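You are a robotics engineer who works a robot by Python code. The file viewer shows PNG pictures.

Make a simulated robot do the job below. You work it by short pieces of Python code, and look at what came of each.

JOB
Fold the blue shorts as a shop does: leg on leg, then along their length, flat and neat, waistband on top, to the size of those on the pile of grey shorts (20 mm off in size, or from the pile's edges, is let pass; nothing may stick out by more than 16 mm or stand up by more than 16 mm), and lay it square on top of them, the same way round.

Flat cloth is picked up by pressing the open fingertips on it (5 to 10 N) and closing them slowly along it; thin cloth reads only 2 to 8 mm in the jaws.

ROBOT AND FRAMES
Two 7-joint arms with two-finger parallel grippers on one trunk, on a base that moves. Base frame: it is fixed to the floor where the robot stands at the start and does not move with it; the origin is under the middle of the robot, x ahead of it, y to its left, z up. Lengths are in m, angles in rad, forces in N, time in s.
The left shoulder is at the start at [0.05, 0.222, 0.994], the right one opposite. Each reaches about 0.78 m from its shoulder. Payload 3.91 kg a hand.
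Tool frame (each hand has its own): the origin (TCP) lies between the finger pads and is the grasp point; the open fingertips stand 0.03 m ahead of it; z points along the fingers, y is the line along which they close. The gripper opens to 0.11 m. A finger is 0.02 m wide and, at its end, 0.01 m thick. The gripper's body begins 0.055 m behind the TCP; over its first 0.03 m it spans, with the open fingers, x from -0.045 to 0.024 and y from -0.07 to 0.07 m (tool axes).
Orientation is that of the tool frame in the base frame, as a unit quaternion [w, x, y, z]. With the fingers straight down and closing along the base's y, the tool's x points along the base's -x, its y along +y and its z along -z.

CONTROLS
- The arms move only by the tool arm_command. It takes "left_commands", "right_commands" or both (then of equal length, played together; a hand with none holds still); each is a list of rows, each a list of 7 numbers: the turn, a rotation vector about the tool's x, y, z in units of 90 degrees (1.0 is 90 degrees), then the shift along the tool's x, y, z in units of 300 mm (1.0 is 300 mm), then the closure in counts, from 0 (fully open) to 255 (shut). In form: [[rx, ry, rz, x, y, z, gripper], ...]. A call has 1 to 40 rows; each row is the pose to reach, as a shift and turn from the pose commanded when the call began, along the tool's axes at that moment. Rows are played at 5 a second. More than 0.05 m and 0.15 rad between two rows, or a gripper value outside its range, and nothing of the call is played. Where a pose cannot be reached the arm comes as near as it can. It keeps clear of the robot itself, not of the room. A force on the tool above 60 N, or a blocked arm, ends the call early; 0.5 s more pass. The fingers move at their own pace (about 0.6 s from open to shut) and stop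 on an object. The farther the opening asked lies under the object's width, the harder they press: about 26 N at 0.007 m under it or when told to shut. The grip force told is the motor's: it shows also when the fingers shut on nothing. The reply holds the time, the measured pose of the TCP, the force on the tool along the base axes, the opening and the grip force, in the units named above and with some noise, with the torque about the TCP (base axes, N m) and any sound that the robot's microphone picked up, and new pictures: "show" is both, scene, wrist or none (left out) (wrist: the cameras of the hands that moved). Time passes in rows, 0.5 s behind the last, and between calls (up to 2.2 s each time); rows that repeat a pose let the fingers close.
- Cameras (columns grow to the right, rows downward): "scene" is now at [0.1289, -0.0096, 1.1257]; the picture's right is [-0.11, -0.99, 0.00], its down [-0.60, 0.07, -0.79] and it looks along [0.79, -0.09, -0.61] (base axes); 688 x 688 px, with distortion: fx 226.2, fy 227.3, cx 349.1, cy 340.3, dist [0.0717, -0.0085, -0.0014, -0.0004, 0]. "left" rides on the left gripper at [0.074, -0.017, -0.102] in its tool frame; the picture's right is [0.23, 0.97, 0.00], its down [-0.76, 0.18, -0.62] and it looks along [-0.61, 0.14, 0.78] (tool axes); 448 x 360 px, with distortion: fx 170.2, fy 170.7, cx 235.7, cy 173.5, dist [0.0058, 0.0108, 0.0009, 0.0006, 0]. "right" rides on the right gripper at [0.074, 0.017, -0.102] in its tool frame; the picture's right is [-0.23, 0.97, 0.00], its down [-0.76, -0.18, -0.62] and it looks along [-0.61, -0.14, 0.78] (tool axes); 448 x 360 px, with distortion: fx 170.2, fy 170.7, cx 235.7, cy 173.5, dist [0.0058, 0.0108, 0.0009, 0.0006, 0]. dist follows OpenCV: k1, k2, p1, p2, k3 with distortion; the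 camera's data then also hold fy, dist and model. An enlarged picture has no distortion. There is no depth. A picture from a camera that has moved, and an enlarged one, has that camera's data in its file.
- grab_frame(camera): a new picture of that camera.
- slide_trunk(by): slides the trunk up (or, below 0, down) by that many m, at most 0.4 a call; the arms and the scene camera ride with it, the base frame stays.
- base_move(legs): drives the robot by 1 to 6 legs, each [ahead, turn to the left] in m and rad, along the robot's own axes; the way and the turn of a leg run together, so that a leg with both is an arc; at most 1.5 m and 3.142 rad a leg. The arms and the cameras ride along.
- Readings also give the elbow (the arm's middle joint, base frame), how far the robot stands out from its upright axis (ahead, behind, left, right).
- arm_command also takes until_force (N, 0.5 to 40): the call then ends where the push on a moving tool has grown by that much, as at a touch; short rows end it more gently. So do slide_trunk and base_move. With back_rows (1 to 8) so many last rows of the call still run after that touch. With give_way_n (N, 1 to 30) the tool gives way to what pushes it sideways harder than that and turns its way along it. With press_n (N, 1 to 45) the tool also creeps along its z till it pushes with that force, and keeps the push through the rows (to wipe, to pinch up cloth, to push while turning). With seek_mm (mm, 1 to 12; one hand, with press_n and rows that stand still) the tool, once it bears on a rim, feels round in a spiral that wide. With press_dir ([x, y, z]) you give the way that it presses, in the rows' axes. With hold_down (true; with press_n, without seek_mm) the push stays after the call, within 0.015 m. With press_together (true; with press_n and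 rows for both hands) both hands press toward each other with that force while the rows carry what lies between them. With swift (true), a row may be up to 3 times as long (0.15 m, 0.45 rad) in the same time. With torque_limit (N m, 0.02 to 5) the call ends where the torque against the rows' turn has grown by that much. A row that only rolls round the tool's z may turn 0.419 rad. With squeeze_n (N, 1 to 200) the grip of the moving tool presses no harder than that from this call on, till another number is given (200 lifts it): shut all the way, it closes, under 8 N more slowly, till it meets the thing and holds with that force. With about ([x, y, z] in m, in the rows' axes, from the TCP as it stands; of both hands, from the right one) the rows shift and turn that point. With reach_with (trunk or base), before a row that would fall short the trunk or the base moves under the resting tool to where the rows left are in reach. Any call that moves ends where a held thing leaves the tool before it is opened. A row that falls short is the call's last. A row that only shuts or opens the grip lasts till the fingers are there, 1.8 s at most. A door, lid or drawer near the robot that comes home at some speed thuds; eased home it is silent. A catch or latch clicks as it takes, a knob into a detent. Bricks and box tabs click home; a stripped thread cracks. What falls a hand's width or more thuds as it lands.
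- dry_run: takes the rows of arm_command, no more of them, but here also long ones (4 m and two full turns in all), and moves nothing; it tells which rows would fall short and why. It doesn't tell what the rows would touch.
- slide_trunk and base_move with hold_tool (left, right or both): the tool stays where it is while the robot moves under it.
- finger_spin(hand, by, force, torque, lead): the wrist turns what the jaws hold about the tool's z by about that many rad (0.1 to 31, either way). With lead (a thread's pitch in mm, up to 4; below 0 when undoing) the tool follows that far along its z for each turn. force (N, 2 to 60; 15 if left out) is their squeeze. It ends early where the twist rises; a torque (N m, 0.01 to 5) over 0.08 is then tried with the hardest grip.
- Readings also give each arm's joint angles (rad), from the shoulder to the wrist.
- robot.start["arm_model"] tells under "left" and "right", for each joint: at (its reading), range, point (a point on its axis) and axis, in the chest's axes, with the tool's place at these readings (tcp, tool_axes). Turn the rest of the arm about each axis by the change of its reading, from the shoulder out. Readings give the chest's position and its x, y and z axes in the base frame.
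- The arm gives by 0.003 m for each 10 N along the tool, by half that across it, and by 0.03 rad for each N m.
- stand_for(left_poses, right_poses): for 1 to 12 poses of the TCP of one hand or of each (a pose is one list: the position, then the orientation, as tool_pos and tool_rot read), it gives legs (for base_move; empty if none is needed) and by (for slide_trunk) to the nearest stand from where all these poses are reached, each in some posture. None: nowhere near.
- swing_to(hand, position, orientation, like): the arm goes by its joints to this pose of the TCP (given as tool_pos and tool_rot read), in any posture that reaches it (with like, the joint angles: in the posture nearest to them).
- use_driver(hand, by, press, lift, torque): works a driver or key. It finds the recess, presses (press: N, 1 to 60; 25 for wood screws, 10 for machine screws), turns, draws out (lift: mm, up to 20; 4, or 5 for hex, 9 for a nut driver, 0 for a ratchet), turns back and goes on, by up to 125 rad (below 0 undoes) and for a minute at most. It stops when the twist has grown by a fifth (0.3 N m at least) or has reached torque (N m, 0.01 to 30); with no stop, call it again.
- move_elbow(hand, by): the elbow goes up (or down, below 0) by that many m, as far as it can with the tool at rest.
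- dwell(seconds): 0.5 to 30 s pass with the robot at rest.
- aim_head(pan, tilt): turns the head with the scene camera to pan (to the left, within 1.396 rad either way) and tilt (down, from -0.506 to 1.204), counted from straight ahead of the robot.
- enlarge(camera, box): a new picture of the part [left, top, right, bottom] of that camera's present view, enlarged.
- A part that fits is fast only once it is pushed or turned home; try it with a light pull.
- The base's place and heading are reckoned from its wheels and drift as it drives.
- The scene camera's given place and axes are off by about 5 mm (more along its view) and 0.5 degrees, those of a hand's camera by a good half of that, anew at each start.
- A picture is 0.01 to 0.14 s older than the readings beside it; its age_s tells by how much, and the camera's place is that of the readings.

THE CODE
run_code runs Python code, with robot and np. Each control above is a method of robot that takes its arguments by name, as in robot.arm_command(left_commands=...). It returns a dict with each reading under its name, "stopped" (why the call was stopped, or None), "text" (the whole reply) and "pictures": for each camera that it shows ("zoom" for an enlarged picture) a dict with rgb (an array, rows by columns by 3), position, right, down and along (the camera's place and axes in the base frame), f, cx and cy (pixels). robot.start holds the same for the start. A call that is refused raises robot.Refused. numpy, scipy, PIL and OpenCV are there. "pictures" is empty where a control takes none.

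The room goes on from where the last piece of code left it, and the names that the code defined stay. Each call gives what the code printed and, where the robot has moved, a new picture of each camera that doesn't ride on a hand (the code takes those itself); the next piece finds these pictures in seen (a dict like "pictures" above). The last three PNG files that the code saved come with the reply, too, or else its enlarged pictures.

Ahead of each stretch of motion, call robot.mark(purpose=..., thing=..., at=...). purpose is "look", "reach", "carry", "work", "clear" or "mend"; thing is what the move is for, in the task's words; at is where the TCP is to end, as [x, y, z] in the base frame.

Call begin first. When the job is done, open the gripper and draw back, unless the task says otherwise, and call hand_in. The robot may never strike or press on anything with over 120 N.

Request:
begin()

```text
The code runs in /workdir/runs/start0.
clock: 0.0
left_tool_pos: [0.4619, 0.0577, 0.9943]
left_tool_rot: [0.0, 0.0, 1.0, 0.0]
left_wrist_force: [0.0, 0.0, 0.0]
left_ft_torque: [0.0, 0.0, 0.0]
left_grip_width: 0.1099
left_gripper_force: 0.1
left_joint angles: [2.093, 0.307, -1.707, 1.347, -1.093, 1.707, -2.103]
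left_elbow: [0.302, 0.293, 1.136]
right_tool_pos: [0.301, -0.2685, 1.0344]
right_tool_rot: [-0.001, 0.001, 1.0, 0.0]
right_wrist_force: [0.0, 0.0, 0.0]
right_ft_torque: [0.0, 0.0, 0.0]
right_grip_width: 0.1099
right_gripper_force: 0.1
right_joint angles: [-0.119, 2.197, 0.686, 2.026, -0.777, 1.693, -2.372]
right_elbow: [0.087, -0.456, 1.176]
trunk travel left (down, up): [-0.236, 0.246]
robot x, y, heading: [-0.0012, -0.0007, 0.005]
stands out: [0.51, 0.29, 0.36, 0.53]
chest position: [-0.0, -0.0, 0.9942]
chest axes: [[1.0, 0.0, 0.0], [0.0, 1.0, 0.0], [0.0, 0.0, 1.0]]
head pan, tilt: [-0.108, 0.654]
at 0 s; pictures: scene
```

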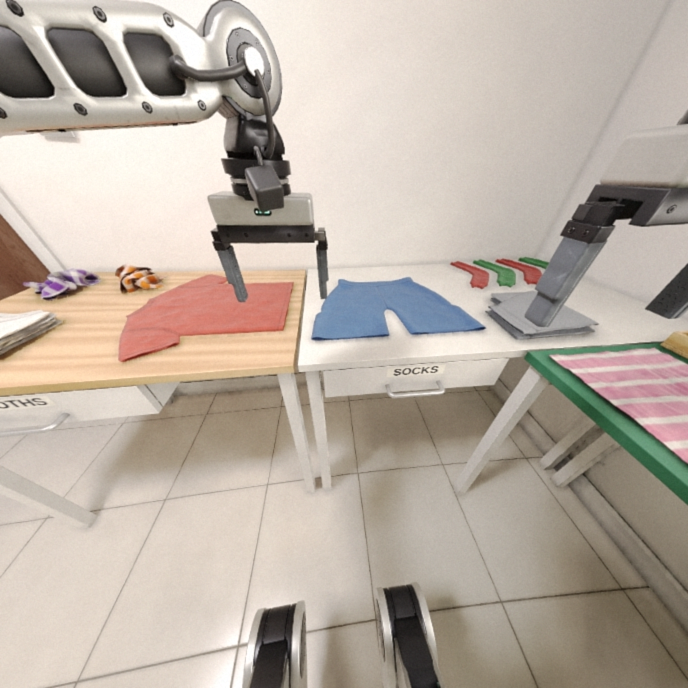

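```python
print(robot.start.keys())
for k,v in robot.start.items():
    if k not in('pictures',): print(k, v)
p=robot.start['pictures']['scene']
print({k:v for k,v in p.items() if k!='rgb'})
r=robot.enlarge(camera='scene',box=[290,220,510,400])
print({k:v for k,v in r['pictures']['zoom'].items() if k!='rgb'})
r2=robot.enlarge(camera='scene',box=[440,220,660,400])
```

```text
dict_keys(['stopped', 'text', 'clock', 'left_tool_pos', 'left_tool_rot', 'left_wrist_force', 'left_ft_torque', 'left_grip_width', 'left_gripper_force', 'left_joint angles', 'left_elbow', 'right_tool_pos', 'right_tool_rot', 'right_wrist_force', 'right_ft_torque', 'right_grip_width', 'right_gripper_force', 'right_joint angles', 'right_elbow', 'trunk travel left (down, up)', 'robot x, y, heading', 'stands out', 'chest position', 'chest axes', 'head pan, tilt', 'pictures', 'arm_model'])
stopped None
text clock: 0.0
left_tool_pos: [0.4619, 0.0577, 0.9943]
left_tool_rot: [0.0, 0.0, 1.0, 0.0]
left_wrist_force: [0.0, 0.0, 0.0]
left_ft_torque: [0.0, 0.0, 0.0]
left_grip_width: 0.1099
left_gripper_force: 0.1
left_joint angles: [2.093, 0.307, -1.707, 1.347, -1.093, 1.707, -2.103]
left_elbow: [0.302, 0.293, 1.136]
right_tool_pos: [0.301, -0.2685, 1.0344]
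right_tool_rot: [-0.001, 0.001, 1.0, 0.0]
right_wrist_force: [0.0, 0.0, 0.0]
right_ft_torque: [0.0, 0.0, 0.0]
right_grip_width: 0.1099
right_gripper_force: 0.1
right_joint angles: [-0.119, 2.197, 0.686, 2.026, -0.777, 1.693, -2.372]
right_elbow: [0.087, -0.456, 1.176]
trunk travel left (down, up): [-0.236, 0.246]
robot x, y, heading: [-0.0012, -0.0007, 0.005]
stands out: [0.51, 0.29, 0.36, 0.53]
chest position: [-0.0, -0.0, 0.9942]
chest axes: [[1.0, 0.0, 0.0], [0.0, 1.0, 0.0], [0.0, 0.0, 1.0]]
head pan, tilt: [-0.108, 0.654]
clock 0.0
left_tool_pos [0.4619, 0.0577, 0.9943]
left_tool_rot [0.0, 0.0, 1.0, 0.0]
left_wrist_force [0.0, 0.0, 0.0]
left_ft_torque [0.0, 0.0, 0.0]
left_grip_width 0.1099
left_gripper_force 0.1
left_joint angles [2.093, 0.307, -1.707, 1.347, -1.093, 1.707, -2.103]
left_elbow [0.302, 0.293, 1.136]
right_tool_pos [0.301, -0.2685, 1.0344]
right_tool_rot [-0.001, 0.001, 1.0, 0.0]
right_wrist_force [0.0, 0.0, 0.0]
right_ft_torque [0.0, 0.0, 0.0]
right_grip_width 0.1099
right_gripper_force 0.1
right_joint angles [-0.119, 2.197, 0.686, 2.026, -0.777, 1.693, -2.372]
right_elbow [0.087, -0.456, 1.176]
trunk travel left (down, up) [-0.236, 0.246]
robot x, y, heading [-0.0012, -0.0007, 0.005]
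stands out [0.51, 0.29, 0.36, 0.53]
chest position [-0.0, -0.0, 0.9942]
chest axes [[1.0, 0.0, 0.0], [0.0, 1.0, 0.0], [0.0, 0.0, 1.0]]
head pan, tilt [-0.108, 0.654]
arm_model {'left': {'at': [2.0923, 0.30753, -1.70763, 1.34792, -1.09258, 1.70693, -2.10312], 'range': [[-1.15192, 2.96706], [-0.40143, 2.56563], [-2.56563, 2.56563], [0.03491, 2.51327], [-2.86234, 2.86234], [-2.00713, 2.00713], [-3.00197, 3.00197]], 'point': [[0.05, 0.1578, 0.0], [0.05, 0.2222, 0.0], [0.1238, 0.2493, 0.0424], [0.3025, 0.2934, 0.1419], [0.3635, 0.2248, 0.1635], [0.4619, 0.0576, 0.19], [0.4619, 0.0576, 0.135]], 'axis': [[0.0, -1.0, 0.0], [-0.4982, 0.0, 0.8671], [-0.8264, -0.3026, -0.4748], [0.4577, 0.1299, -0.8795], [-0.5024, 0.8539, -0.1353], [0.8619, 0.5071, 0.0002], [0.0, -0.0005, 1.0]], 'slides': [False, False, False, False, False, False, False], 'tcp': [0.4619, 0.0577, 0.0], 'tool_axes': [[-1.0, 0.0005, 0.0], [0.0005, 1.0, 0.0005], [0.0, 0.0005, -1.0]]}, 'right': {'at': [-0.11886, 2.19667, 0.68644, 2.02633, -0.77737, 1.69227, -2.3712], 'range': [[-1.15192, 2.96706], [-0.40143, 2.56563], [-2.56563, 2.56563], [0.03491, 2.51327], [-2.86234, 2.86234], [-2.00713, 2.00713], [-3.00197, 3.00197]], 'point': [[0.05, -0.1578, 0.0], [0.05, -0.2222, 0.0], [0.0562, -0.2946, 0.0519], [0.0872, -0.456, 0.1815], [0.1616, -0.4037, 0.2067], [0.3014, -0.2686, 0.2301], [0.3013, -0.2686, 0.1751]], 'axis': [[0.0, -1.0, 0.0], [-0.993, 0.0, 0.1185], [0.0694, -0.8104, 0.5817], [-0.5551, 0.4532, 0.6975], [0.7139, 0.69, 0.1198], [-0.6951, 0.7189, 0.0017], [-0.0021, 0.0003, -1.0]], 'slides': [False, False, False, False, False, False, False], 'tcp': [0.301, -0.2685, 0.0401], 'tool_axes': [[-1.0, 0.0018, 0.0021], [0.0018, 1.0, 0.0003], [-0.0021, 0.0003, -1.0]]}}
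{'position': array([ 0.1289, -0.0096,  1.1257]), 'right': array([-0.1075, -0.9942,  0.    ]), 'down': array([-0.6049,  0.0654, -0.7936]), 'along': array([ 0.789 , -0.0853, -0.6084]), 'f': 226.2, 'cx': 349.1, 'cy': 340.3, 'fy': 227.3, 'dist': array([ 0.0717, -0.0085, -0.0014, -0.0004,  0.    ]), 'model': 'radial', 'age_s': 0.034}
{'position': array([ 0.1289, -0.0096,  1.1257]), 'right': array([-0.1075, -0.9942,  0.    ]), 'down': array([-0.6049,  0.0654, -0.7936]), 'along': array([ 0.789 , -0.0853, -0.6084]), 'f': 725.3, 'cx': 188.1, 'cy': 436.7, 'age_s': 0.034}
at 0 s; pictures: 002_zoom.png, 003_zoom.png
```

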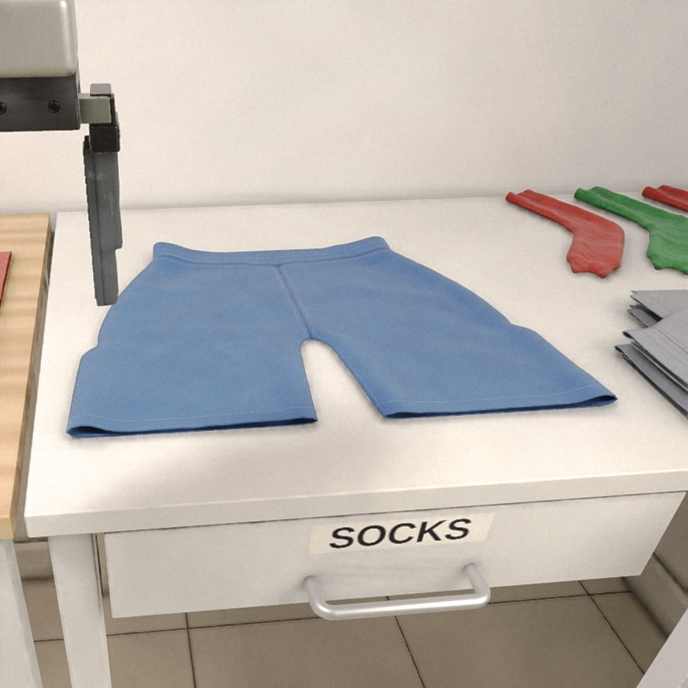

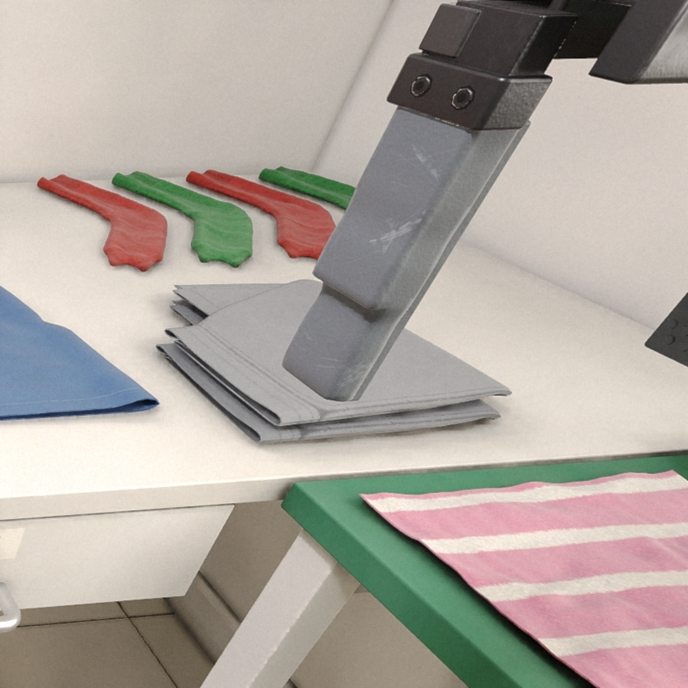

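```python
import cv2, pickle
from PIL import Image
L=robot.grab_frame(camera='left')['pictures']['left']
R=robot.grab_frame(camera='right')['pictures']['right']
S=robot.grab_frame(camera='scene')['pictures']['scene']
for n,p in (('L',L),('R',R)):
    print({k:v for k,v in p.items() if k!='rgb'})
    Image.fromarray(p['rgb']).resize((896,720),Image.LANCZOS).save(n+'0.png')
```

```text
{'position': array([0.3881, 0.0414, 1.0965]), 'right': array([-0.2259,  0.9742, -0.0011]), 'down': array([0.762 , 0.1774, 0.6228]), 'along': array([ 0.6069,  0.1399, -0.7824]), 'f': 170.2, 'cx': 235.7, 'cy': 173.5, 'fy': 170.7, 'dist': array([0.0058, 0.0108, 0.0009, 0.0006, 0.    ]), 'model': 'radial', 'age_s': 0.046}
{'position': array([ 0.2273, -0.252 ,  1.1366]), 'right': array([ 0.2296,  0.9732, -0.0016]), 'down': array([ 0.7627, -0.1789,  0.6215]), 'along': array([ 0.6046, -0.1439, -0.7834]), 'f': 170.2, 'cx': 235.7, 'cy': 173.5, 'fy': 170.7, 'dist': array([0.0058, 0.0108, 0.0009, 0.0006, 0.    ]), 'model': 'radial', 'age_s': 0.033}
at 0 s; pictures: L0.png, R0.png
```

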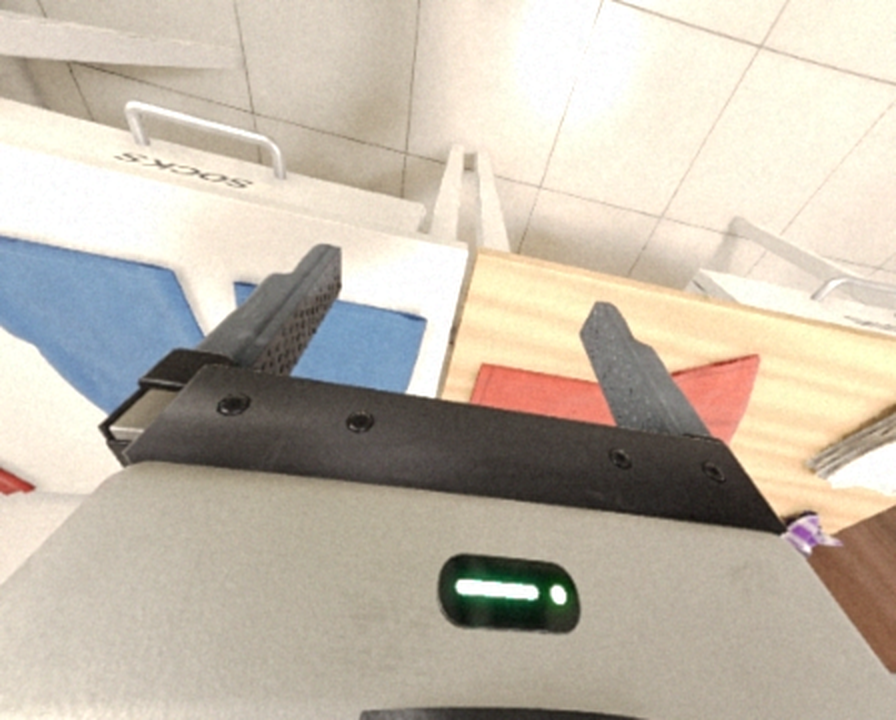

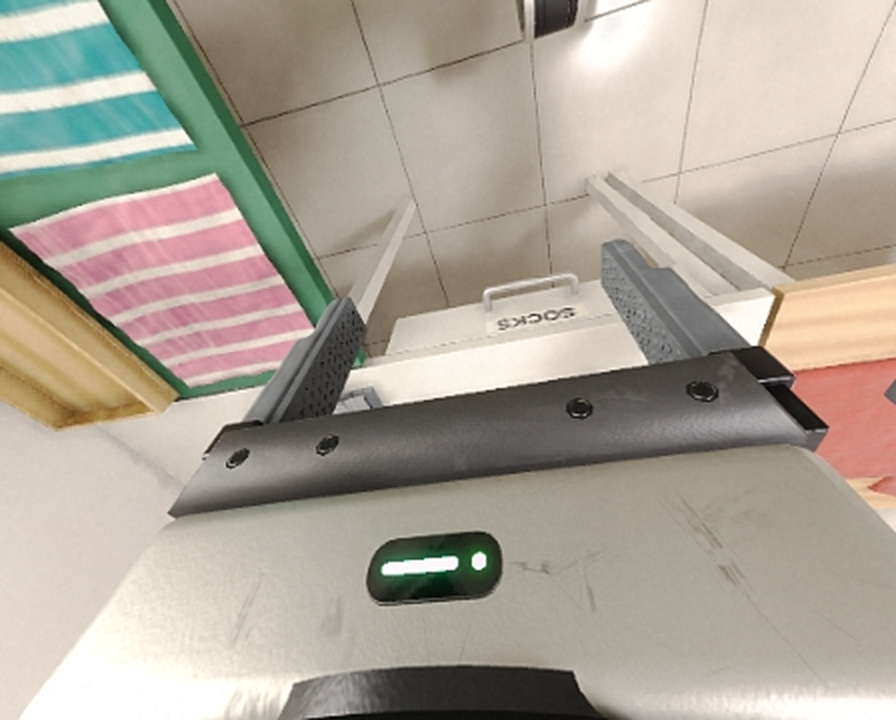

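```python
def ray(p,u,v):
    fx=p['f'];fy=p.get('fy',fx)
    if 'dist' in p and p['dist'] is not None:
        K=np.array([[fx,0,p['cx']],[0,fy,p['cy']],[0,0,1]])
        x,y=cv2.undistortPointsIter(np.array([[[u,v]]],float),K,np.array(p['dist'],float),None,None,(3,100,1e-9))[0,0]
    else:
        x,y=(u-p['cx'])/fx,(v-p['cy'])/fy
    d=p['right']*x+p['down']*y+p['along']
    return np.array(p['position']),d/np.linalg.norm(d)
def onz(p,u,v,z):
    o,d=ray(p,u,v); return o+d*(z-o[2])/d[2]
def proj(p,P):
    P=np.atleast_2d(np.array(P,float))-p['position']
    x=P@p['right'];y=P@p['down'];z=P@p['along']
    x=x/z;y=y/z
    if 'dist' in p and p['dist'] is not None:
        k1,k2,p1,p2,k3=p['dist'];r2=x*x+y*y
        f=1+k1*r2+k2*r2*r2+k3*r2**3
        x,y=x*f+2*p1*x*y+p2*(r2+2*x*x), y*f+p1*(r2+2*y*y)+2*p2*x*y
    return np.stack([x*p['f']+p['cx'],y*p.get('fy',p['f'])+p['cy']],1)
def tri(*rs):
    A=np.zeros((3,3));b=np.zeros(3)
    for o,d in rs:
        M=np.eye(3)-np.outer(d,d);A+=M;b+=M@o
    P=np.linalg.solve(A,b)
    return P,[round(float(np.linalg.norm(np.cross(P-o,d))),4) for o,d in rs]
Z1=r['pictures']['zoom'];Z2=r2['pictures']['zoom']
np.set_printoptions(precision=4,suppress=True)
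print('hem outer left',tri(ray(Z1,67,433),ray(L,426/2,319/2)))
print('hem inner left',tri(ray(Z1,318,420),ray(L,235/2,283/2)))
print('hem inner right',tri(ray(Z1,384,416),ray(L,172/2,268/2)))
print('table corner',tri(ray(Z1,25,517),ray(L,468/2,250/2),ray(R,772/2,294/2)))
print('leg foot',tri(ray(S,327,488),ray(L,457/2,147/2),ray(R,592/2,178/2)))
```

```text
hem outer left (array([0.6213, 0.0394, 0.7583]), [0.0001, 0.0001])
hem inner left (array([ 0.6281, -0.1781,  0.7495]), [0.0004, 0.0004])
hem inner right (array([ 0.6193, -0.2341,  0.7563]), [0.0002, 0.0002])
table corner (array([0.5294, 0.0693, 0.751 ]), [0.001, 0.0008, 0.0009])
leg foot (array([0.5445, 0.0398, 0.0218]), [0.0025, 0.0049, 0.0028])
at 0 s; pictures: none, as the robot has not moved
```

```python
def topview(p,z,xr,yr,res=0.001,name=None,grid=0.05,pts=None):
    xs=np.arange(xr[1],xr[0],-res);ys=np.arange(yr[1],yr[0],-res)
    X,Y=np.meshgrid(xs,ys,indexing='ij')
    P=np.stack([X.ravel(),Y.ravel(),np.full(X.size,z)],1)
    uv=proj(p,P).astype(np.float32)
    im=cv2.remap(p['rgb'],uv[:,0].reshape(X.shape),uv[:,1].reshape(X.shape),cv2.INTER_CUBIC)
    im=np.ascontiguousarray(im)
    if grid:
        ov=im.copy()
        for x in np.arange(np.ceil(xr[0]/grid)*grid,xr[1],grid):
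            i=int(round((xr[1]-x)/res));cv2.line(ov,(0,i),(im.shape[1],i),(255,255,0),1);cv2.putText(im,'%.2f'%x,(2,i-2),0,0.4,(200,0,0),1);cv2.putText(ov,'%.2f'%x,(2,i-2),0,0.4,(200,0,0),1)
        for y in np.arange(np.ceil(yr[0]/grid)*grid,yr[1],grid):
            j=int(round((yr[1]-y)/res));cv2.line(ov,(j,0),(j,im.shape[0]),(255,255,0),1);cv2.putText(im,'%.2f'%y,(j+2,12),0,0.35,(200,0,0),1);cv2.putText(ov,'%.2f'%y,(j+2,12),0,0.35,(200,0,0),1)
        im=cv2.addWeighted(ov,0.3,im,0.7,0)
    if pts is not None:
        for q in pts:
            cv2.circle(im,(int(round((yr[1]-q[1])/res)),int(round((xr[1]-q[0])/res))),3,(255,0,0),-1)
    if name: Image.fromarray(im).save(name)
    return im
Zw=robot.enlarge(camera='scene',box=[290,200,640,400])['pictures']['zoom']
_=topview(Zw,0.753,(0.45,1.2),(-1.0,0.15),name='top.png')
_=topview(Z1,0.753,(0.5,1.1),(-0.6,0.1),res=0.0007,name='top1.png')
_=topview(Z2,0.775,(0.45,0.9),(-0.95,-0.4),res=0.0006,name='top2.png')
```

```text
at 0 s; pictures: top.png, top1.png, top2.png
```

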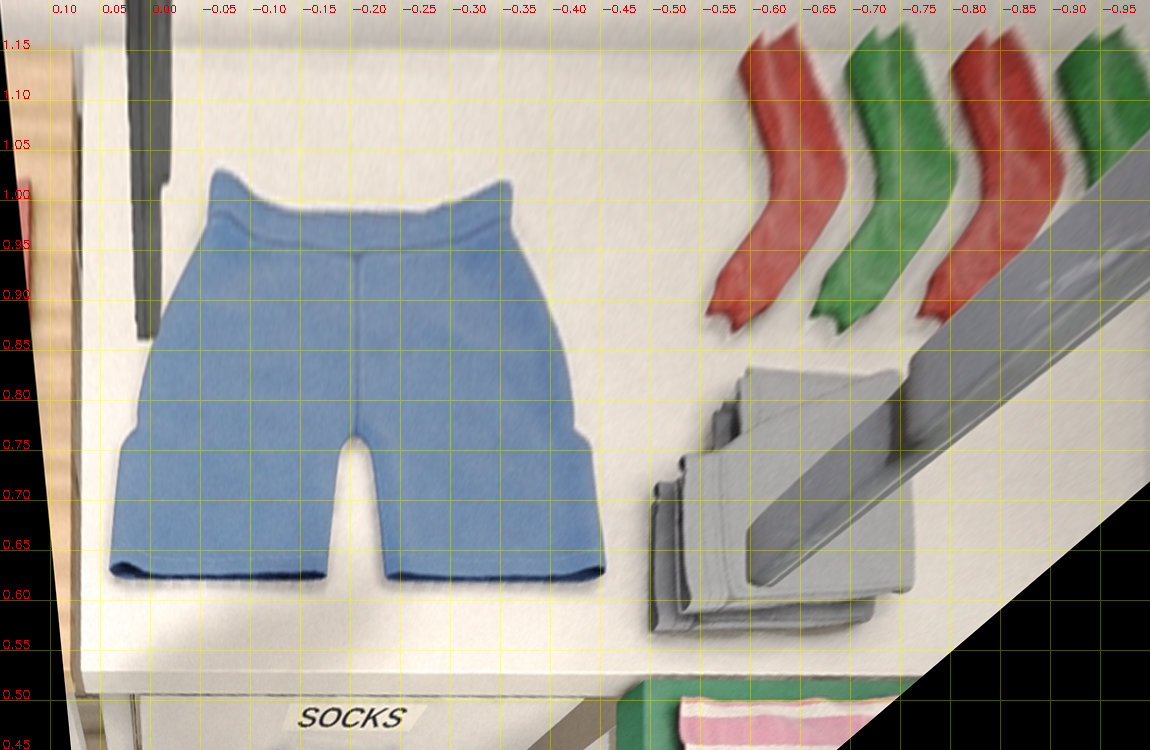

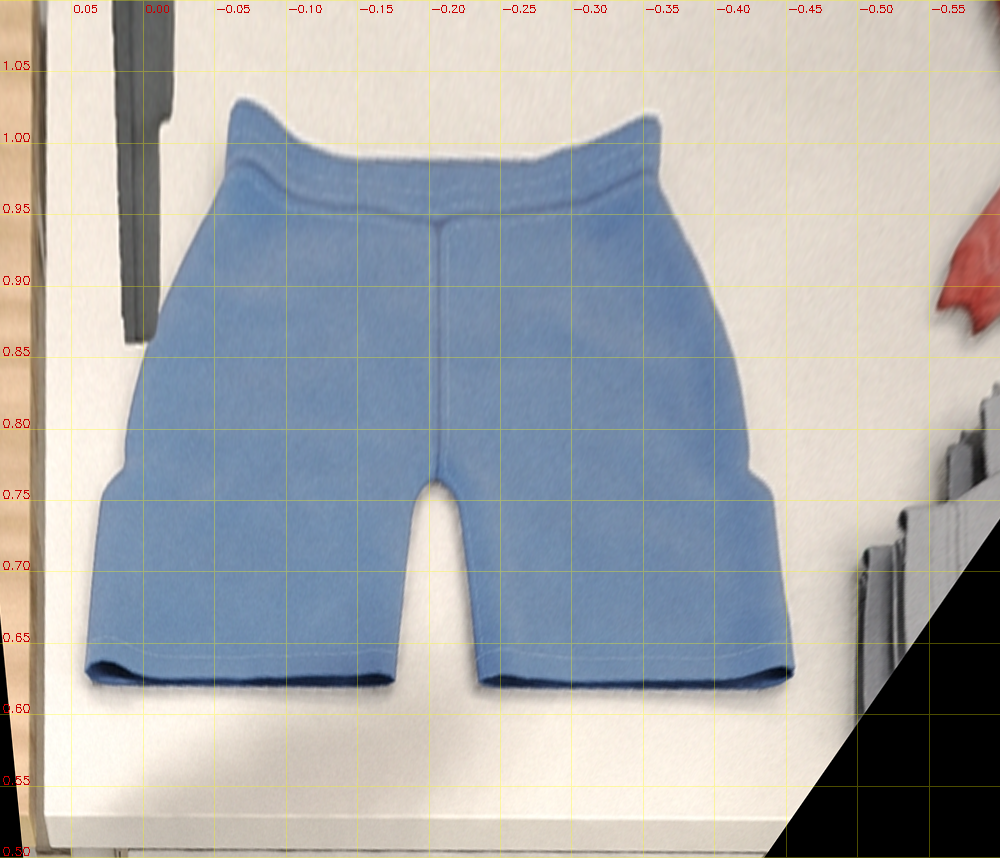

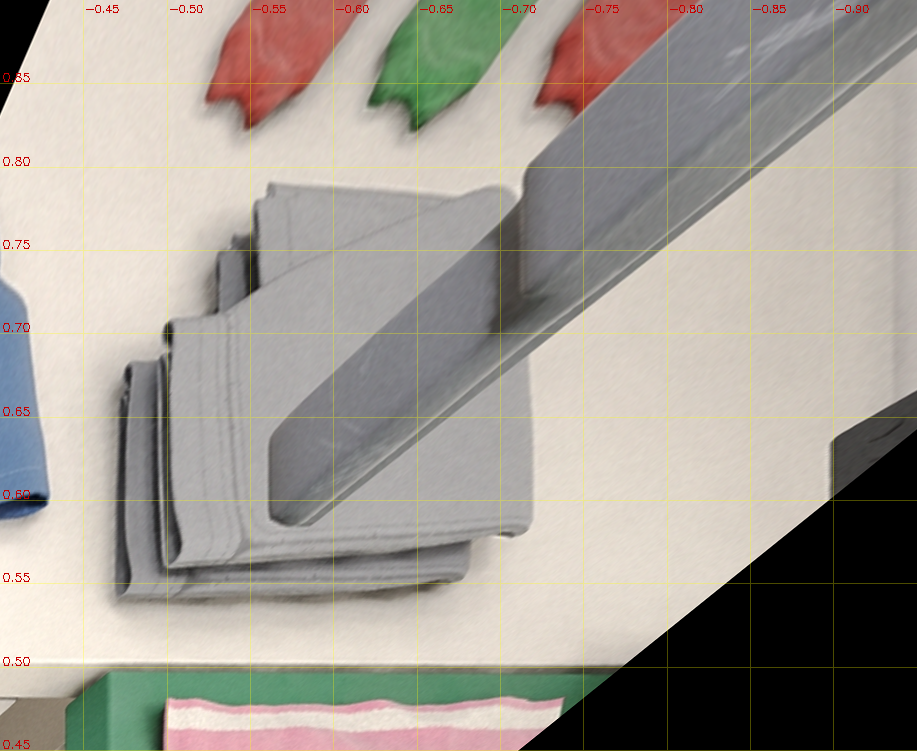

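```python
a=robot.enlarge(camera='scene',box=[200,450,500,688])
b=robot.enlarge(camera='right',box=[200,0,340,100])
c=robot.enlarge(camera='scene',box=[478,270,608,350])
print('green leg foot',onz(S,462,492,0),'white leg',onz(S,327,488,0),onz(S,311,490,0),onz(S,545,468,0),onz(S,560,485,0))
dn=[0,0,1,0]
print(robot.stand_for(left_poses=[[0.645,-0.43,0.78]+dn,[0.645,0.02,0.78]+dn],right_poses=[[0.965,-0.335,0.78]+dn,[0.965,-0.075,0.78]+dn]))
print(robot.stand_for(right_poses=[[0.645,-0.43,0.78]+dn,[0.645,0.02,0.78]+dn],left_poses=[[0.965,-0.335,0.78]+dn,[0.965,-0.075,0.78]+dn]))
```

```text
green leg foot [ 0.4801 -0.5336  0.    ] white leg [0.5502 0.0417 0.    ] [0.5508 0.1106 0.    ] [ 0.5431 -0.9537  0.    ] [ 0.4754 -0.9609  0.    ]
{'stopped': None, 'text': 'legs: None\nby: None', 'legs': None, 'by': None, 'pictures': {}}
{'stopped': None, 'text': 'legs: None\nby: None', 'legs': None, 'by': None, 'pictures': {}}
at 0 s; pictures: scene, 008_zoom.png, 009_zoom.png, 010_zoom.png
```

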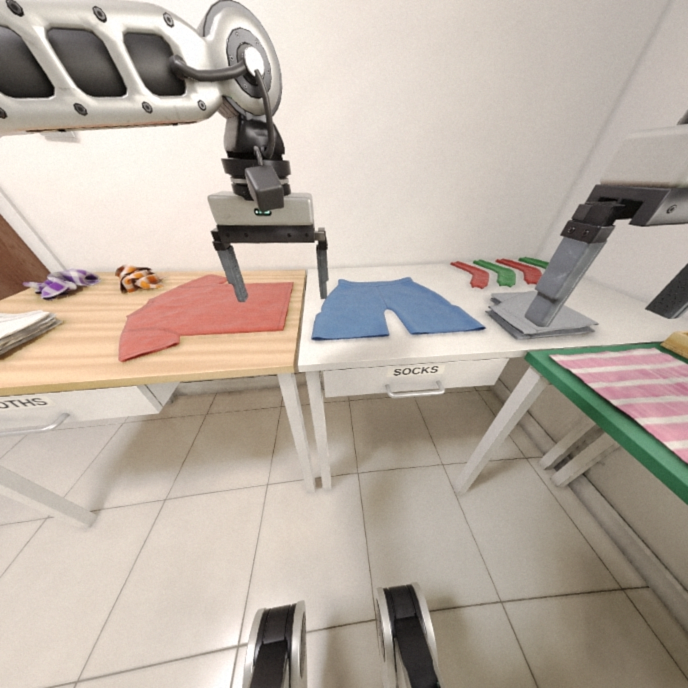

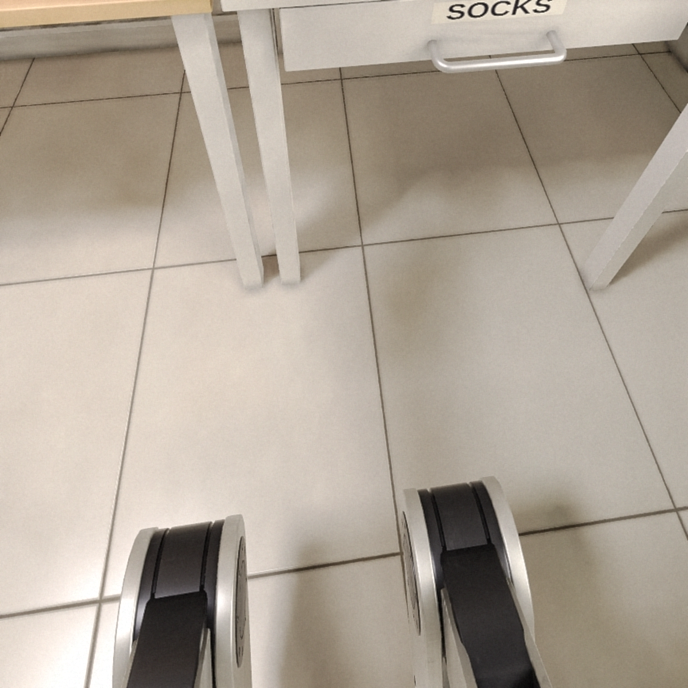

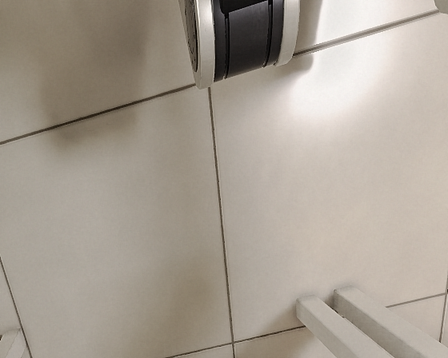

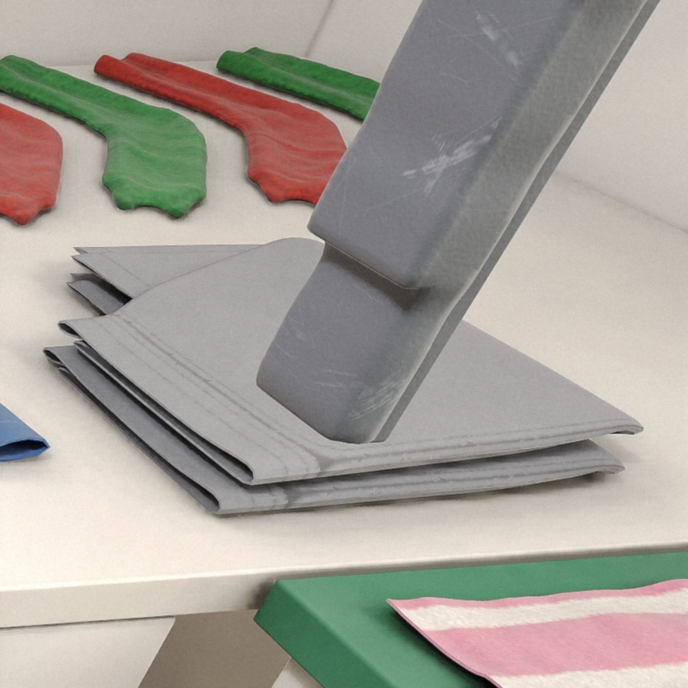

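```python
robot.mark(purpose='look',thing='blue shorts',at=[0.4619,0.0577,0.9943])
h=robot.aim_head(pan=0.0,tilt=1.0)
print(h['text'])
S1=h['pictures']['scene']
print({k:v for k,v in S1.items() if k!='rgb'})
print('knee',tri(ray(a['pictures']['zoom'],455,485),ray(b['pictures']['zoom'],243,74)))
```

```text
clock: 1.2
left_tool_pos: [0.4619, 0.0577, 0.9943]
left_tool_rot: [0.0, 0.0, 1.0, 0.0]
left_wrist_force: [-0.1, -0.2, 0.0]
left_ft_torque: [0.02, -0.01, 0.0]
left_grip_width: 0.1099
left_gripper_force: 0.0
left_joint angles: [2.093, 0.307, -1.707, 1.347, -1.093, 1.707, -2.103]
left_elbow: [0.302, 0.293, 1.136]
right_tool_pos: [0.301, -0.2685, 1.0344]
right_tool_rot: [-0.001, 0.001, 1.0, 0.0]
right_wrist_force: [0.0, 0.0, 0.0]
right_ft_torque: [-0.01, 0.0, 0.0]
right_grip_width: 0.1099
right_gripper_force: 0.1
right_joint angles: [-0.119, 2.197, 0.686, 2.026, -0.777, 1.693, -2.372]
right_elbow: [0.087, -0.456, 1.176]
trunk travel left (down, up): [-0.236, 0.246]
robot x, y, heading: [-0.0012, -0.0007, 0.005]
stands out: [0.51, 0.29, 0.36, 0.53]
chest position: [-0.0, -0.0, 0.9942]
chest axes: [[1.0, 0.0, 0.0], [0.0, 1.0, 0.0], [0.0, 0.0, 1.0]]
head pan, tilt: [0.0, 1.0]
{'position': array([0.1116, 0.    , 1.0976]), 'right': array([-0.0007, -1.    ,  0.    ]), 'down': array([-0.8411,  0.0006, -0.5408]), 'along': array([ 0.5408, -0.0004, -0.8411]), 'f': 226.2, 'cx': 349.1, 'cy': 340.3, 'fy': 227.3, 'dist': array([ 0.0717, -0.0085, -0.0014, -0.0004,  0.    ]), 'model': 'radial', 'age_s': 0.034}
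knee (array([ 0.207 , -0.1221,  0.4205]), [0.0027, 0.0027])
at 1 s; pictures: scene
```

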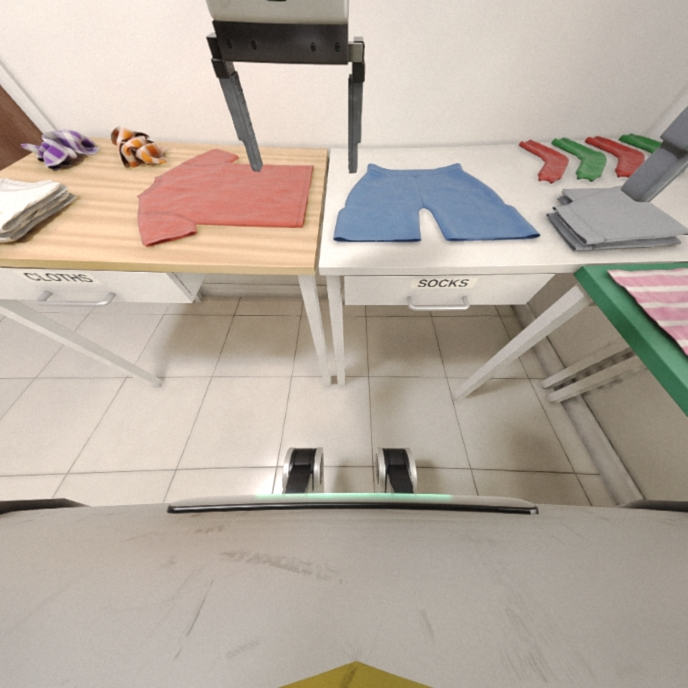

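```python
Zp1=robot.enlarge(camera='scene',box=[540,150,688,280])['pictures']['zoom']
_=topview(Zp1,0.785,(0.48,0.85),(-0.8,-0.4),res=0.0005,name='top2.png')
from scipy.spatial.transform import Rotation as Rot
from scipy.optimize import least_squares
AM=robot.start['arm_model']
def fk(hand,q,full=False):
    m=AM[hand];R_=np.eye(3);t=np.zeros(3);pts=[]
    for i in range(7):
        p=np.array(m['point'][i]);ax=np.array(m['axis'][i]);ax=ax/np.linalg.norm(ax)
        pts.append(R_@p+t)
        Ri=Rot.from_rotvec(ax*(q[i]-m['at'][i])).as_matrix()
        t=R_@(p-Ri@p)+t;R_=R_@Ri
    T=np.array(m['tool_axes']).T
    if full: return R_@np.array(m['tcp'])+t,R_@T,np.array(pts)
    return R_@np.array(m['tcp'])+t,R_@T
for e in (0.035,0.3,0.5,0.8):
    q=np.array(AM['left']['at']);q[3]=e
    P=fk('left',q,True)[2];print(e,np.linalg.norm(P[5]-P[1]))
print(fk('left',np.zeros(7),True))
```

```text
0.035 0.5861655915531079
0.3 0.5849641876888365
0.5 0.5772611843227321
0.8 0.5549350271783436
(array([ 0.05  ,  0.2222, -0.7756]), array([[-1.    , -0.0001, -0.    ],
       [-0.0001,  1.    , -0.0002],
       [ 0.    , -0.0002, -1.    ]]), array([[ 0.05  ,  0.1578,  0.    ],
       [ 0.05  ,  0.2222,  0.    ],
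       [ 0.05  ,  0.2223, -0.0893],
       [ 0.07  ,  0.2222, -0.2976],
       [ 0.05  ,  0.2222, -0.3897],
       [ 0.05  ,  0.2221, -0.5856],
       [ 0.05  ,  0.2222, -0.6406]]))
at 1 s; pictures: top2.png
```

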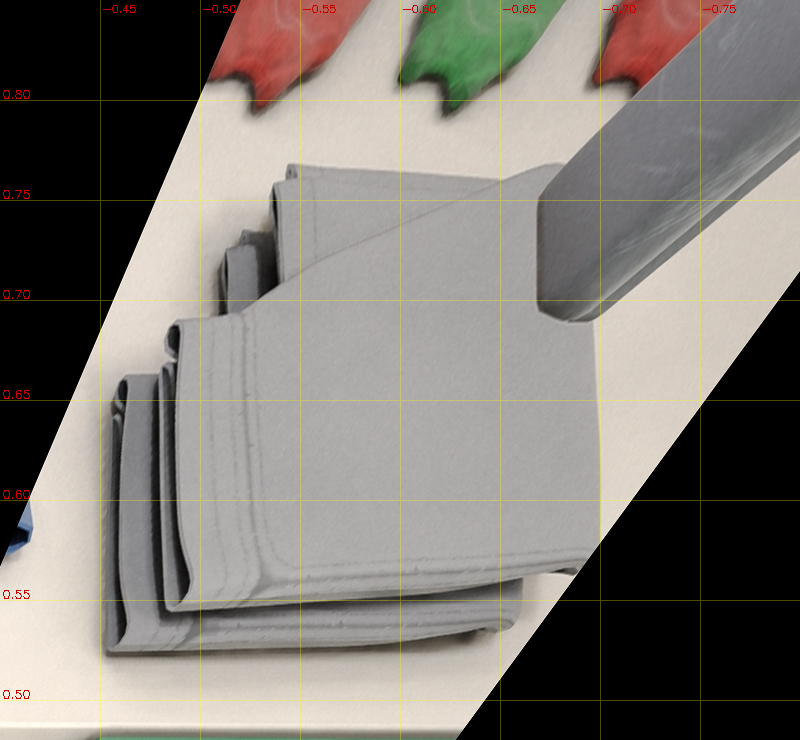

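```python
print('handle',tri(ray(Z1,325,612),ray(L,133/2,104/2)),tri(ray(Z1,478,598),ray(L,272/2,142/2)))
print('green corner',tri(ray(Z2,293,484),ray(Zp1,*proj(Zp1,onz(S1,583,266,0.76))[0])))
def Rz(a): return Rot.from_euler('z',a).as_matrix()
R0=np.array([[-1,0,0],[0,1,0],[0,0,-1.]])
def ori(yaw=0,fwd=0,lat=0):
    # yaw about base z; fwd: fingers point toward (yawed) +x ; lat: fingers point toward (yawed) +y   (degrees)
    return Rz(np.radians(yaw))@Rot.from_euler('x',np.radians(lat)).as_matrix()@Rot.from_euler('y',-np.radians(fwd)).as_matrix()@R0
def tochest(st,P,Rm):
    x,y,hd,z=st;Q=Rz(-hd);return Q@(np.array(P)-[x,y,z]),Q@Rm
def ik(hand,st,P,Rm,q0,eldir=None,w=0.02):
    p,Rc=tochest(st,P,Rm);rg=np.array(AM[hand]['range'])
    def f(q):
        t,Rr,pts=fk(hand,q,True)
        e=[t-p,0.2*Rot.from_matrix(Rr@Rc.T).as_rotvec(),0.0005*(q-q0)]
        if eldir is not None:
            e.append(w*(pts[3]-((pts[1]+pts[5])/2+0.3*np.array(eldir))))
        return np.concatenate(e)
    s=least_squares(f,np.clip(q0,rg[:,0]+0.06,rg[:,1]-0.06),bounds=(rg[:,0]+0.05,rg[:,1]-0.05))
    t,Rr,pts=fk(hand,s.x,True)
    W=np.vstack([pts[1],pts[3],pts[5],t])@Rz(st[2]).T+[st[0],st[1],st[3]]
    return s.x,np.linalg.norm(t-p),W
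def segd(A,B):
    ta=np.linspace(0,1,12)[:,None]
    a=np.vstack([A[i]*(1-ta)+A[i+1]*ta for i in range(3)]);b=np.vstack([B[i]*(1-ta)+B[i+1]*ta for i in range(3)])
    return np.min(np.linalg.norm(a[:,None]-b[None],axis=2))
qL0=np.array(AM['left']['at']);qR0=qL0*np.array([1,1,-1,1,-1,1,-1])
print(fk('right',qR0))
print(fk('right',qL0))
print(fk('right',np.zeros(7),True))
```

```text
handle (array([ 0.4376, -0.1541,  0.7815]), [0.0419, 0.0419]) (array([ 0.4869, -0.2212,  0.6623]), [0.0579, 0.0579])
green corner (array([ 0.5078, -0.4808,  0.7624]), [0.0014, 0.0014])
(array([ 0.3229, -0.5626, -0.0799]), array([[-0.862 ,  0.5006,  0.0795],
       [ 0.5006,  0.8164,  0.2878],
       [ 0.0792,  0.2879, -0.9544]]))
(array([ 0.462 , -0.0576,  0.0001]), array([[-1.    , -0.0004,  0.0001],
       [-0.0004,  1.    , -0.0003],
       [-0.0001, -0.0003, -1.    ]]))
(array([ 0.05  , -0.2221, -0.7757]), array([[-1.    ,  0.0001, -0.    ],
       [ 0.0001,  1.    , -0.0001],
       [ 0.    , -0.    , -1.    ]]), array([[ 0.05  , -0.1578,  0.    ],
       [ 0.05  , -0.2222,  0.    ],
       [ 0.05  , -0.2221, -0.0893],
       [ 0.07  , -0.2222, -0.2976],
       [ 0.05  , -0.2222, -0.3899],
       [ 0.05  , -0.2222, -0.5857],
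       [ 0.05  , -0.2222, -0.6407]]))
at 1 s; pictures: none, as the robot has not moved
```

```python
print('handle',tri(ray(Z1,325,612),ray(L,272/2,142/2)),tri(ray(Z1,478,598),ray(L,133/2,104/2)))
qn=np.array([1.3,0.5,-1.0,1.0,-0.5,1.0,-1.0])
def ev(st,PL,RL,PR,RR,eL=(0,0.6,0.8),eR=(0,-0.6,0.8),pr=True):
    ql,el,WL=ik('left',st,PL,RL,qL0,eL,0.005);qr,er,WR=ik('right',st,PR,RR,qL0,eR,0.005)
    if pr: print(np.round([st[0],st[1],np.degrees(st[2]),st[3]],2),'errL %.3f errR %.3f clr %.3f'%(el,er,segd(WL,WR)),'dL %.3f dR %.3f'%(np.linalg.norm(WL[2]-WL[0]),np.linalg.norm(WR[2]-WR[0])),np.round(ql,2),np.round(qr,2))
    return ql,qr
def tcp(tip,Rm): return np.array(tip)-0.03*Rm[:,2]
for z in (1.0,1.1):
  for (x,y) in ((0.32,-0.10),(0.32,-0.15)):
    for hd in (-45,-35):
        RL=ori(0,20,0);RR=ori(0,0,0)
        ev((x,y,np.radians(hd),z),tcp([0.965,-0.335,0.75],RL),RL,tcp([0.645,-0.435,0.75],RR),RR)
    for hd in (-20,-10,0):
        RL=ori(0,20,-20);RR=ori(0,0,-20)
        ev((x,y,np.radians(hd),z),tcp([0.965,-0.075,0.76],RL),RL,tcp([0.645,0.02,0.76],RR),RR)
```

```text
handle (array([ 0.4968, -0.1623,  0.6535]), [0.0009, 0.0009]) (array([ 0.4945, -0.2906,  0.6583]), [0.002, 0.002])
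[  0.32  -0.1  -45.     1.  ] errL 0.000 errR 0.000 clr 0.264 dL 0.521 dR 0.470 [ 1.88  0.41 -2.41  1.09 -1.31  1.03 -1.76] [ 1.96  0.06 -2.24  1.42 -1.02  1.06 -2.85]
[  0.32  -0.1  -35.     1.  ] errL 0.000 errR 0.000 clr 0.260 dL 0.560 dR 0.431 [ 1.73  0.12 -2.29  0.74 -1.26  1.1  -1.94] [ 2.03  0.28 -2.31  1.63 -1.08  1.   -2.72]
[  0.32  -0.1  -20.     1.  ] errL 0.000 errR 0.061 clr 0.175 dL 0.459 dR 0.457 [ 2.03  0.66 -2.49  1.48 -1.19  0.55 -2.14] [ 1.46 -0.35 -1.57  1.5  -1.73  1.66 -1.65]
[  0.32  -0.1  -10.     1.  ] errL 0.000 errR 0.034 clr 0.145 dL 0.497 dR 0.476 [ 1.89  0.41 -2.32  1.26 -1.08  0.62 -2.28] [ 1.47 -0.35 -1.57  1.39 -1.69  1.78 -1.58]
[ 0.32 -0.1   0.    1.  ] errL 0.000 errR 0.004 clr 0.092 dL 0.537 dR 0.495 [ 1.77  0.15 -2.2   0.97 -0.98  0.73 -2.46] [ 1.46 -0.35 -1.57  1.27 -1.67  1.91 -1.51]
[  0.32  -0.15 -45.     1.  ] errL 0.000 errR 0.000 clr 0.264 dL 0.488 dR 0.457 [ 1.99  0.54 -2.5   1.31 -1.37  0.96 -1.7 ] [ 1.99 -0.02 -2.22  1.49 -1.01  1.02 -2.72]
[  0.32  -0.15 -35.     1.  ] errL 0.000 errR 0.000 clr 0.263 dL 0.527 dR 0.419 [ 1.85  0.28 -2.37  1.05 -1.3   1.02 -1.84] [ 2.05  0.19 -2.29  1.69 -1.08  0.97 -2.59]
[  0.32  -0.15 -20.     1.  ] errL 0.000 errR 0.087 clr 0.187 dL 0.451 dR 0.454 [ 2.07  0.79 -2.52  1.52 -1.18  0.56 -2.25] [ 1.45 -0.35 -1.57  1.51 -1.74  1.54 -1.64]
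[  0.32  -0.15 -10.     1.  ] errL 0.000 errR 0.060 clr 0.164 dL 0.488 dR 0.474 [ 1.92  0.53 -2.36  1.31 -1.05  0.61 -2.39] [ 1.48 -0.35 -1.57  1.4  -1.68  1.65 -1.57]
[ 0.32 -0.15  0.    1.  ] errL 0.000 errR 0.031 clr 0.109 dL 0.527 dR 0.494 [ 1.79  0.27 -2.22  1.05 -0.96  0.71 -2.54] [ 1.48 -0.35 -1.57  1.28 -1.65  1.78 -1.51]
[  0.32  -0.1  -45.     1.1 ] errL 0.000 errR 0.000 clr 0.264 dL 0.539 dR 0.487 [ 1.64  0.36 -2.38  0.95 -1.41  0.9  -1.72] [ 1.73  0.02 -2.29  1.32 -1.18  0.94 -2.81]
[  0.32  -0.1  -35.     1.1 ] errL 0.000 errR 0.000 clr 0.257 dL 0.577 dR 0.449 [ 1.48  0.04 -2.26  0.51 -1.33  1.   -1.98] [ 1.79  0.24 -2.35  1.54 -1.26  0.87 -2.66]
[  0.32  -0.1  -20.     1.1 ] errL 0.000 errR 0.059 clr 0.199 dL 0.480 dR 0.471 [ 1.76  0.62 -2.44  1.37 -1.34  0.4  -2.06] [ 1.   -0.35 -1.57  1.42 -2.22  1.74 -1.78]
[  0.32  -0.1  -10.     1.1 ] errL 0.000 errR 0.033 clr 0.168 dL 0.516 dR 0.490 [ 1.64  0.37 -2.3   1.13 -1.17  0.49 -2.29] [ 1.08 -0.35 -1.57  1.31 -2.1   1.81 -1.68]
[ 0.32 -0.1   0.    1.1 ] errL 0.000 errR 0.005 clr 0.108 dL 0.554 dR 0.509 [ 1.53  0.09 -2.18  0.81 -1.04  0.63 -2.52] [ 1.12 -0.35 -1.57  1.18 -2.03  1.88 -1.61]
[  0.32  -0.15 -45.     1.1 ] errL 0.000 errR 0.000 clr 0.264 dL 0.507 dR 0.474 [ 1.73  0.51 -2.45  1.19 -1.5   0.84 -1.62] [ 1.75 -0.07 -2.29  1.4  -1.19  0.91 -2.66]
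[  0.32  -0.15 -35.     1.1 ] errL 0.000 errR 0.000 clr 0.262 dL 0.544 dR 0.438 [ 1.61  0.24 -2.35  0.91 -1.4   0.9  -1.81] [ 1.8   0.14 -2.34  1.59 -1.28  0.85 -2.5 ]
[  0.32  -0.15 -20.     1.1 ] errL 0.000 errR 0.084 clr 0.208 dL 0.472 dR 0.467 [ 1.79  0.74 -2.48  1.41 -1.28  0.38 -2.22] [ 0.97 -0.35 -1.57  1.44 -2.25  1.64 -1.76]
[  0.32  -0.15 -10.     1.1 ] errL 0.000 errR 0.059 clr 0.185 dL 0.508 dR 0.486 [ 1.66  0.49 -2.32  1.19 -1.14  0.48 -2.4 ] [ 1.08 -0.35 -1.57  1.33 -2.11  1.69 -1.66]
[ 0.32 -0.15  0.    1.1 ] errL 0.000 errR 0.032 clr 0.122 dL 0.545 dR 0.506 [ 1.55  0.22 -2.19  0.9  -1.02  0.61 -2.6 ] [ 1.14 -0.35 -1.57  1.2  -2.02  1.76 -1.59]
at 1 s; pictures: none, as the robot has not moved
```

```python
for z in (1.09,1.14):
  for (x,y) in ((0.31,-0.10),(0.32,-0.12)):
    for hd in (-40,):
        RL=ori(0,22,0);RR=ori(0,0,0)
        ev((x,y,np.radians(hd),z),tcp([0.965,-0.335,0.75],RL),RL,tcp([0.645,-0.43,0.75],RR),RR)
    for hd in (-40,-10):
        RL=ori(0,25,0);RR=ori(0,0,0)
        ev((x,y,np.radians(hd),z),tcp([0.965,-0.23,0.86],RL),RL,tcp([0.645,-0.25,0.94],RR),RR)
    for hd in (-15,-10,-5):
        RL=ori(0,30,0);RR=ori(0,0,0)
        ev((x,y,np.radians(hd),z),tcp([0.965,-0.08,0.76],RL),RL,tcp([0.645,0.02,0.76],RR),RR)
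    print()
```

```text
[  0.31  -0.1  -40.     1.09] errL 0.000 errR 0.000 clr 0.253 dL 0.558 dR 0.473 [ 1.58  0.22 -2.33  0.77 -1.39  0.94 -1.82] [ 1.77  0.1  -2.3   1.4  -1.18  0.93 -2.75]
[  0.31  -0.1  -40.     1.09] errL 0.000 errR 0.000 clr 0.215 dL 0.467 dR 0.448 [ 2.06  0.56 -2.52  1.44 -1.51  0.94 -1.64] [ 2.27 -0.17 -2.05  1.54 -0.77  1.13 -2.5 ]
[  0.31  -0.1  -10.     1.09] errL 0.000 errR 0.000 clr 0.162 dL 0.584 dR 0.341 [ 1.61 -0.32 -2.16  0.33 -1.32  1.12 -2.28] [ 2.43  0.38 -2.28  2.04 -0.9   1.04 -2.14]
[  0.31  -0.1  -15.     1.09] errL 0.000 errR 0.008 clr 0.150 dL 0.495 dR 0.489 [ 1.73  0.32 -2.39  1.27 -1.8   0.72 -1.67] [ 1.15 -0.35 -1.57  1.31 -2.    1.57 -1.75]
[  0.31  -0.1  -10.     1.09] errL 0.000 errR 0.000 clr 0.131 dL 0.514 dR 0.488 [ 1.69  0.18 -2.37  1.14 -1.71  0.72 -1.78] [ 1.47 -0.35 -1.86  1.32 -1.6   1.3  -1.63]
[ 0.31 -0.1  -5.    1.09] errL 0.000 errR 0.000 clr 0.115 dL 0.534 dR 0.474 [ 1.65  0.05 -2.35  1.   -1.61  0.72 -1.91] [ 1.72 -0.35 -2.09  1.4  -1.3   1.04 -1.59]

[  0.32  -0.12 -40.     1.09] errL 0.000 errR 0.000 clr 0.255 dL 0.537 dR 0.459 [ 1.65  0.29 -2.38  0.97 -1.45  0.9  -1.71] [ 1.8   0.09 -2.31  1.48 -1.21  0.9  -2.66]
[  0.32  -0.12 -40.     1.09] errL 0.000 errR 0.000 clr 0.218 dL 0.447 dR 0.441 [ 2.1   0.64 -2.52  1.55 -1.58  0.95 -1.6 ] [ 2.3  -0.19 -2.03  1.58 -0.75  1.1  -2.45]
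[  0.32  -0.12 -10.     1.09] errL 0.000 errR 0.000 clr 0.180 dL 0.565 dR 0.336 [ 1.74 -0.17 -2.25  0.69 -1.28  1.03 -2.11] [ 2.44  0.33 -2.25  2.06 -0.89  1.02 -2.08]
[  0.32  -0.12 -15.     1.09] errL 0.000 errR 0.017 clr 0.162 dL 0.479 dR 0.482 [ 1.76  0.38 -2.41  1.37 -1.87  0.72 -1.62] [ 1.12 -0.35 -1.57  1.35 -2.02  1.55 -1.71]
[  0.32  -0.12 -10.     1.09] errL 0.000 errR 0.003 clr 0.141 dL 0.498 dR 0.491 [ 1.72  0.25 -2.38  1.25 -1.78  0.71 -1.72] [ 1.15 -0.35 -1.57  1.3  -1.99  1.59 -1.67]
[ 0.32 -0.12 -5.    1.09] errL 0.000 errR 0.000 clr 0.125 dL 0.517 dR 0.482 [ 1.68  0.12 -2.36  1.12 -1.69  0.7  -1.83] [ 1.57 -0.35 -1.95  1.35 -1.49  1.2  -1.54]

[  0.31  -0.1  -40.     1.14] errL 0.000 errR 0.000 clr 0.250 dL 0.572 dR 0.488 [ 1.43  0.16 -2.29  0.59 -1.41  0.9  -1.88] [ 1.64  0.08 -2.32  1.31 -1.26  0.89 -2.74]
[  0.31  -0.1  -40.     1.14] errL 0.000 errR 0.000 clr 0.216 dL 0.473 dR 0.443 [ 1.94  0.55 -2.51  1.41 -1.59  0.87 -1.57] [ 2.18 -0.2  -2.11  1.57 -0.86  1.03 -2.45]
[  0.31  -0.1  -10.     1.14] errL 0.001 errR 0.000 clr 0.154 dL 0.587 dR 0.334 [ 1.43 -0.35 -1.7   0.19 -1.83  1.1  -2.33] [ 2.32  0.35 -2.33  2.07 -1.04  0.93 -2.05]
[  0.31  -0.1  -15.     1.14] errL 0.000 errR 0.008 clr 0.154 dL 0.512 dR 0.502 [ 1.59  0.29 -2.37  1.16 -1.88  0.68 -1.64] [ 0.99 -0.35 -1.57  1.23 -2.16  1.54 -1.82]
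[  0.31  -0.1  -10.     1.14] errL 0.000 errR 0.000 clr 0.134 dL 0.530 dR 0.501 [ 1.55  0.15 -2.36  1.02 -1.77  0.67 -1.77] [ 1.29 -0.35 -1.86  1.23 -1.77  1.31 -1.67]
[ 0.31 -0.1  -5.    1.14] errL 0.000 errR 0.000 clr 0.115 dL 0.549 dR 0.488 [ 1.51  0.01 -2.35  0.86 -1.66  0.67 -1.92] [ 1.54 -0.35 -2.11  1.32 -1.46  1.05 -1.58]

[  0.32  -0.12 -40.     1.14] errL 0.000 errR 0.000 clr 0.254 dL 0.552 dR 0.474 [ 1.51  0.25 -2.35  0.83 -1.48  0.85 -1.73] [ 1.66  0.07 -2.33  1.4  -1.29  0.86 -2.65]
[  0.32  -0.12 -40.     1.14] errL 0.000 errR 0.000 clr 0.219 dL 0.453 dR 0.436 [ 1.97  0.62 -2.52  1.51 -1.67  0.88 -1.52] [ 2.21 -0.23 -2.09  1.6  -0.84  1.01 -2.4 ]
[  0.32  -0.12 -10.     1.14] errL 0.000 errR 0.000 clr 0.177 dL 0.570 dR 0.330 [ 1.63 -0.2  -2.27  0.62 -1.33  0.97 -2.1 ] [ 2.33  0.3  -2.3   2.09 -1.03  0.91 -1.99]
[  0.32  -0.12 -15.     1.14] errL 0.000 errR 0.017 clr 0.166 dL 0.496 dR 0.495 [ 1.61  0.36 -2.38  1.26 -1.96  0.69 -1.58] [ 0.96 -0.35 -1.57  1.27 -2.19  1.52 -1.79]
[  0.32  -0.12 -10.     1.14] errL 0.000 errR 0.004 clr 0.145 dL 0.515 dR 0.503 [ 1.58  0.22 -2.37  1.14 -1.86  0.67 -1.69] [ 1.   -0.35 -1.57  1.22 -2.15  1.55 -1.74]
[ 0.32 -0.12 -5.    1.14] errL 0.000 errR 0.000 clr 0.128 dL 0.533 dR 0.496 [ 1.55  0.09 -2.36  1.   -1.75  0.66 -1.82] [ 1.38 -0.35 -1.96  1.27 -1.65  1.21 -1.56]
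at 1 s; pictures: none, as the robot has not moved
```

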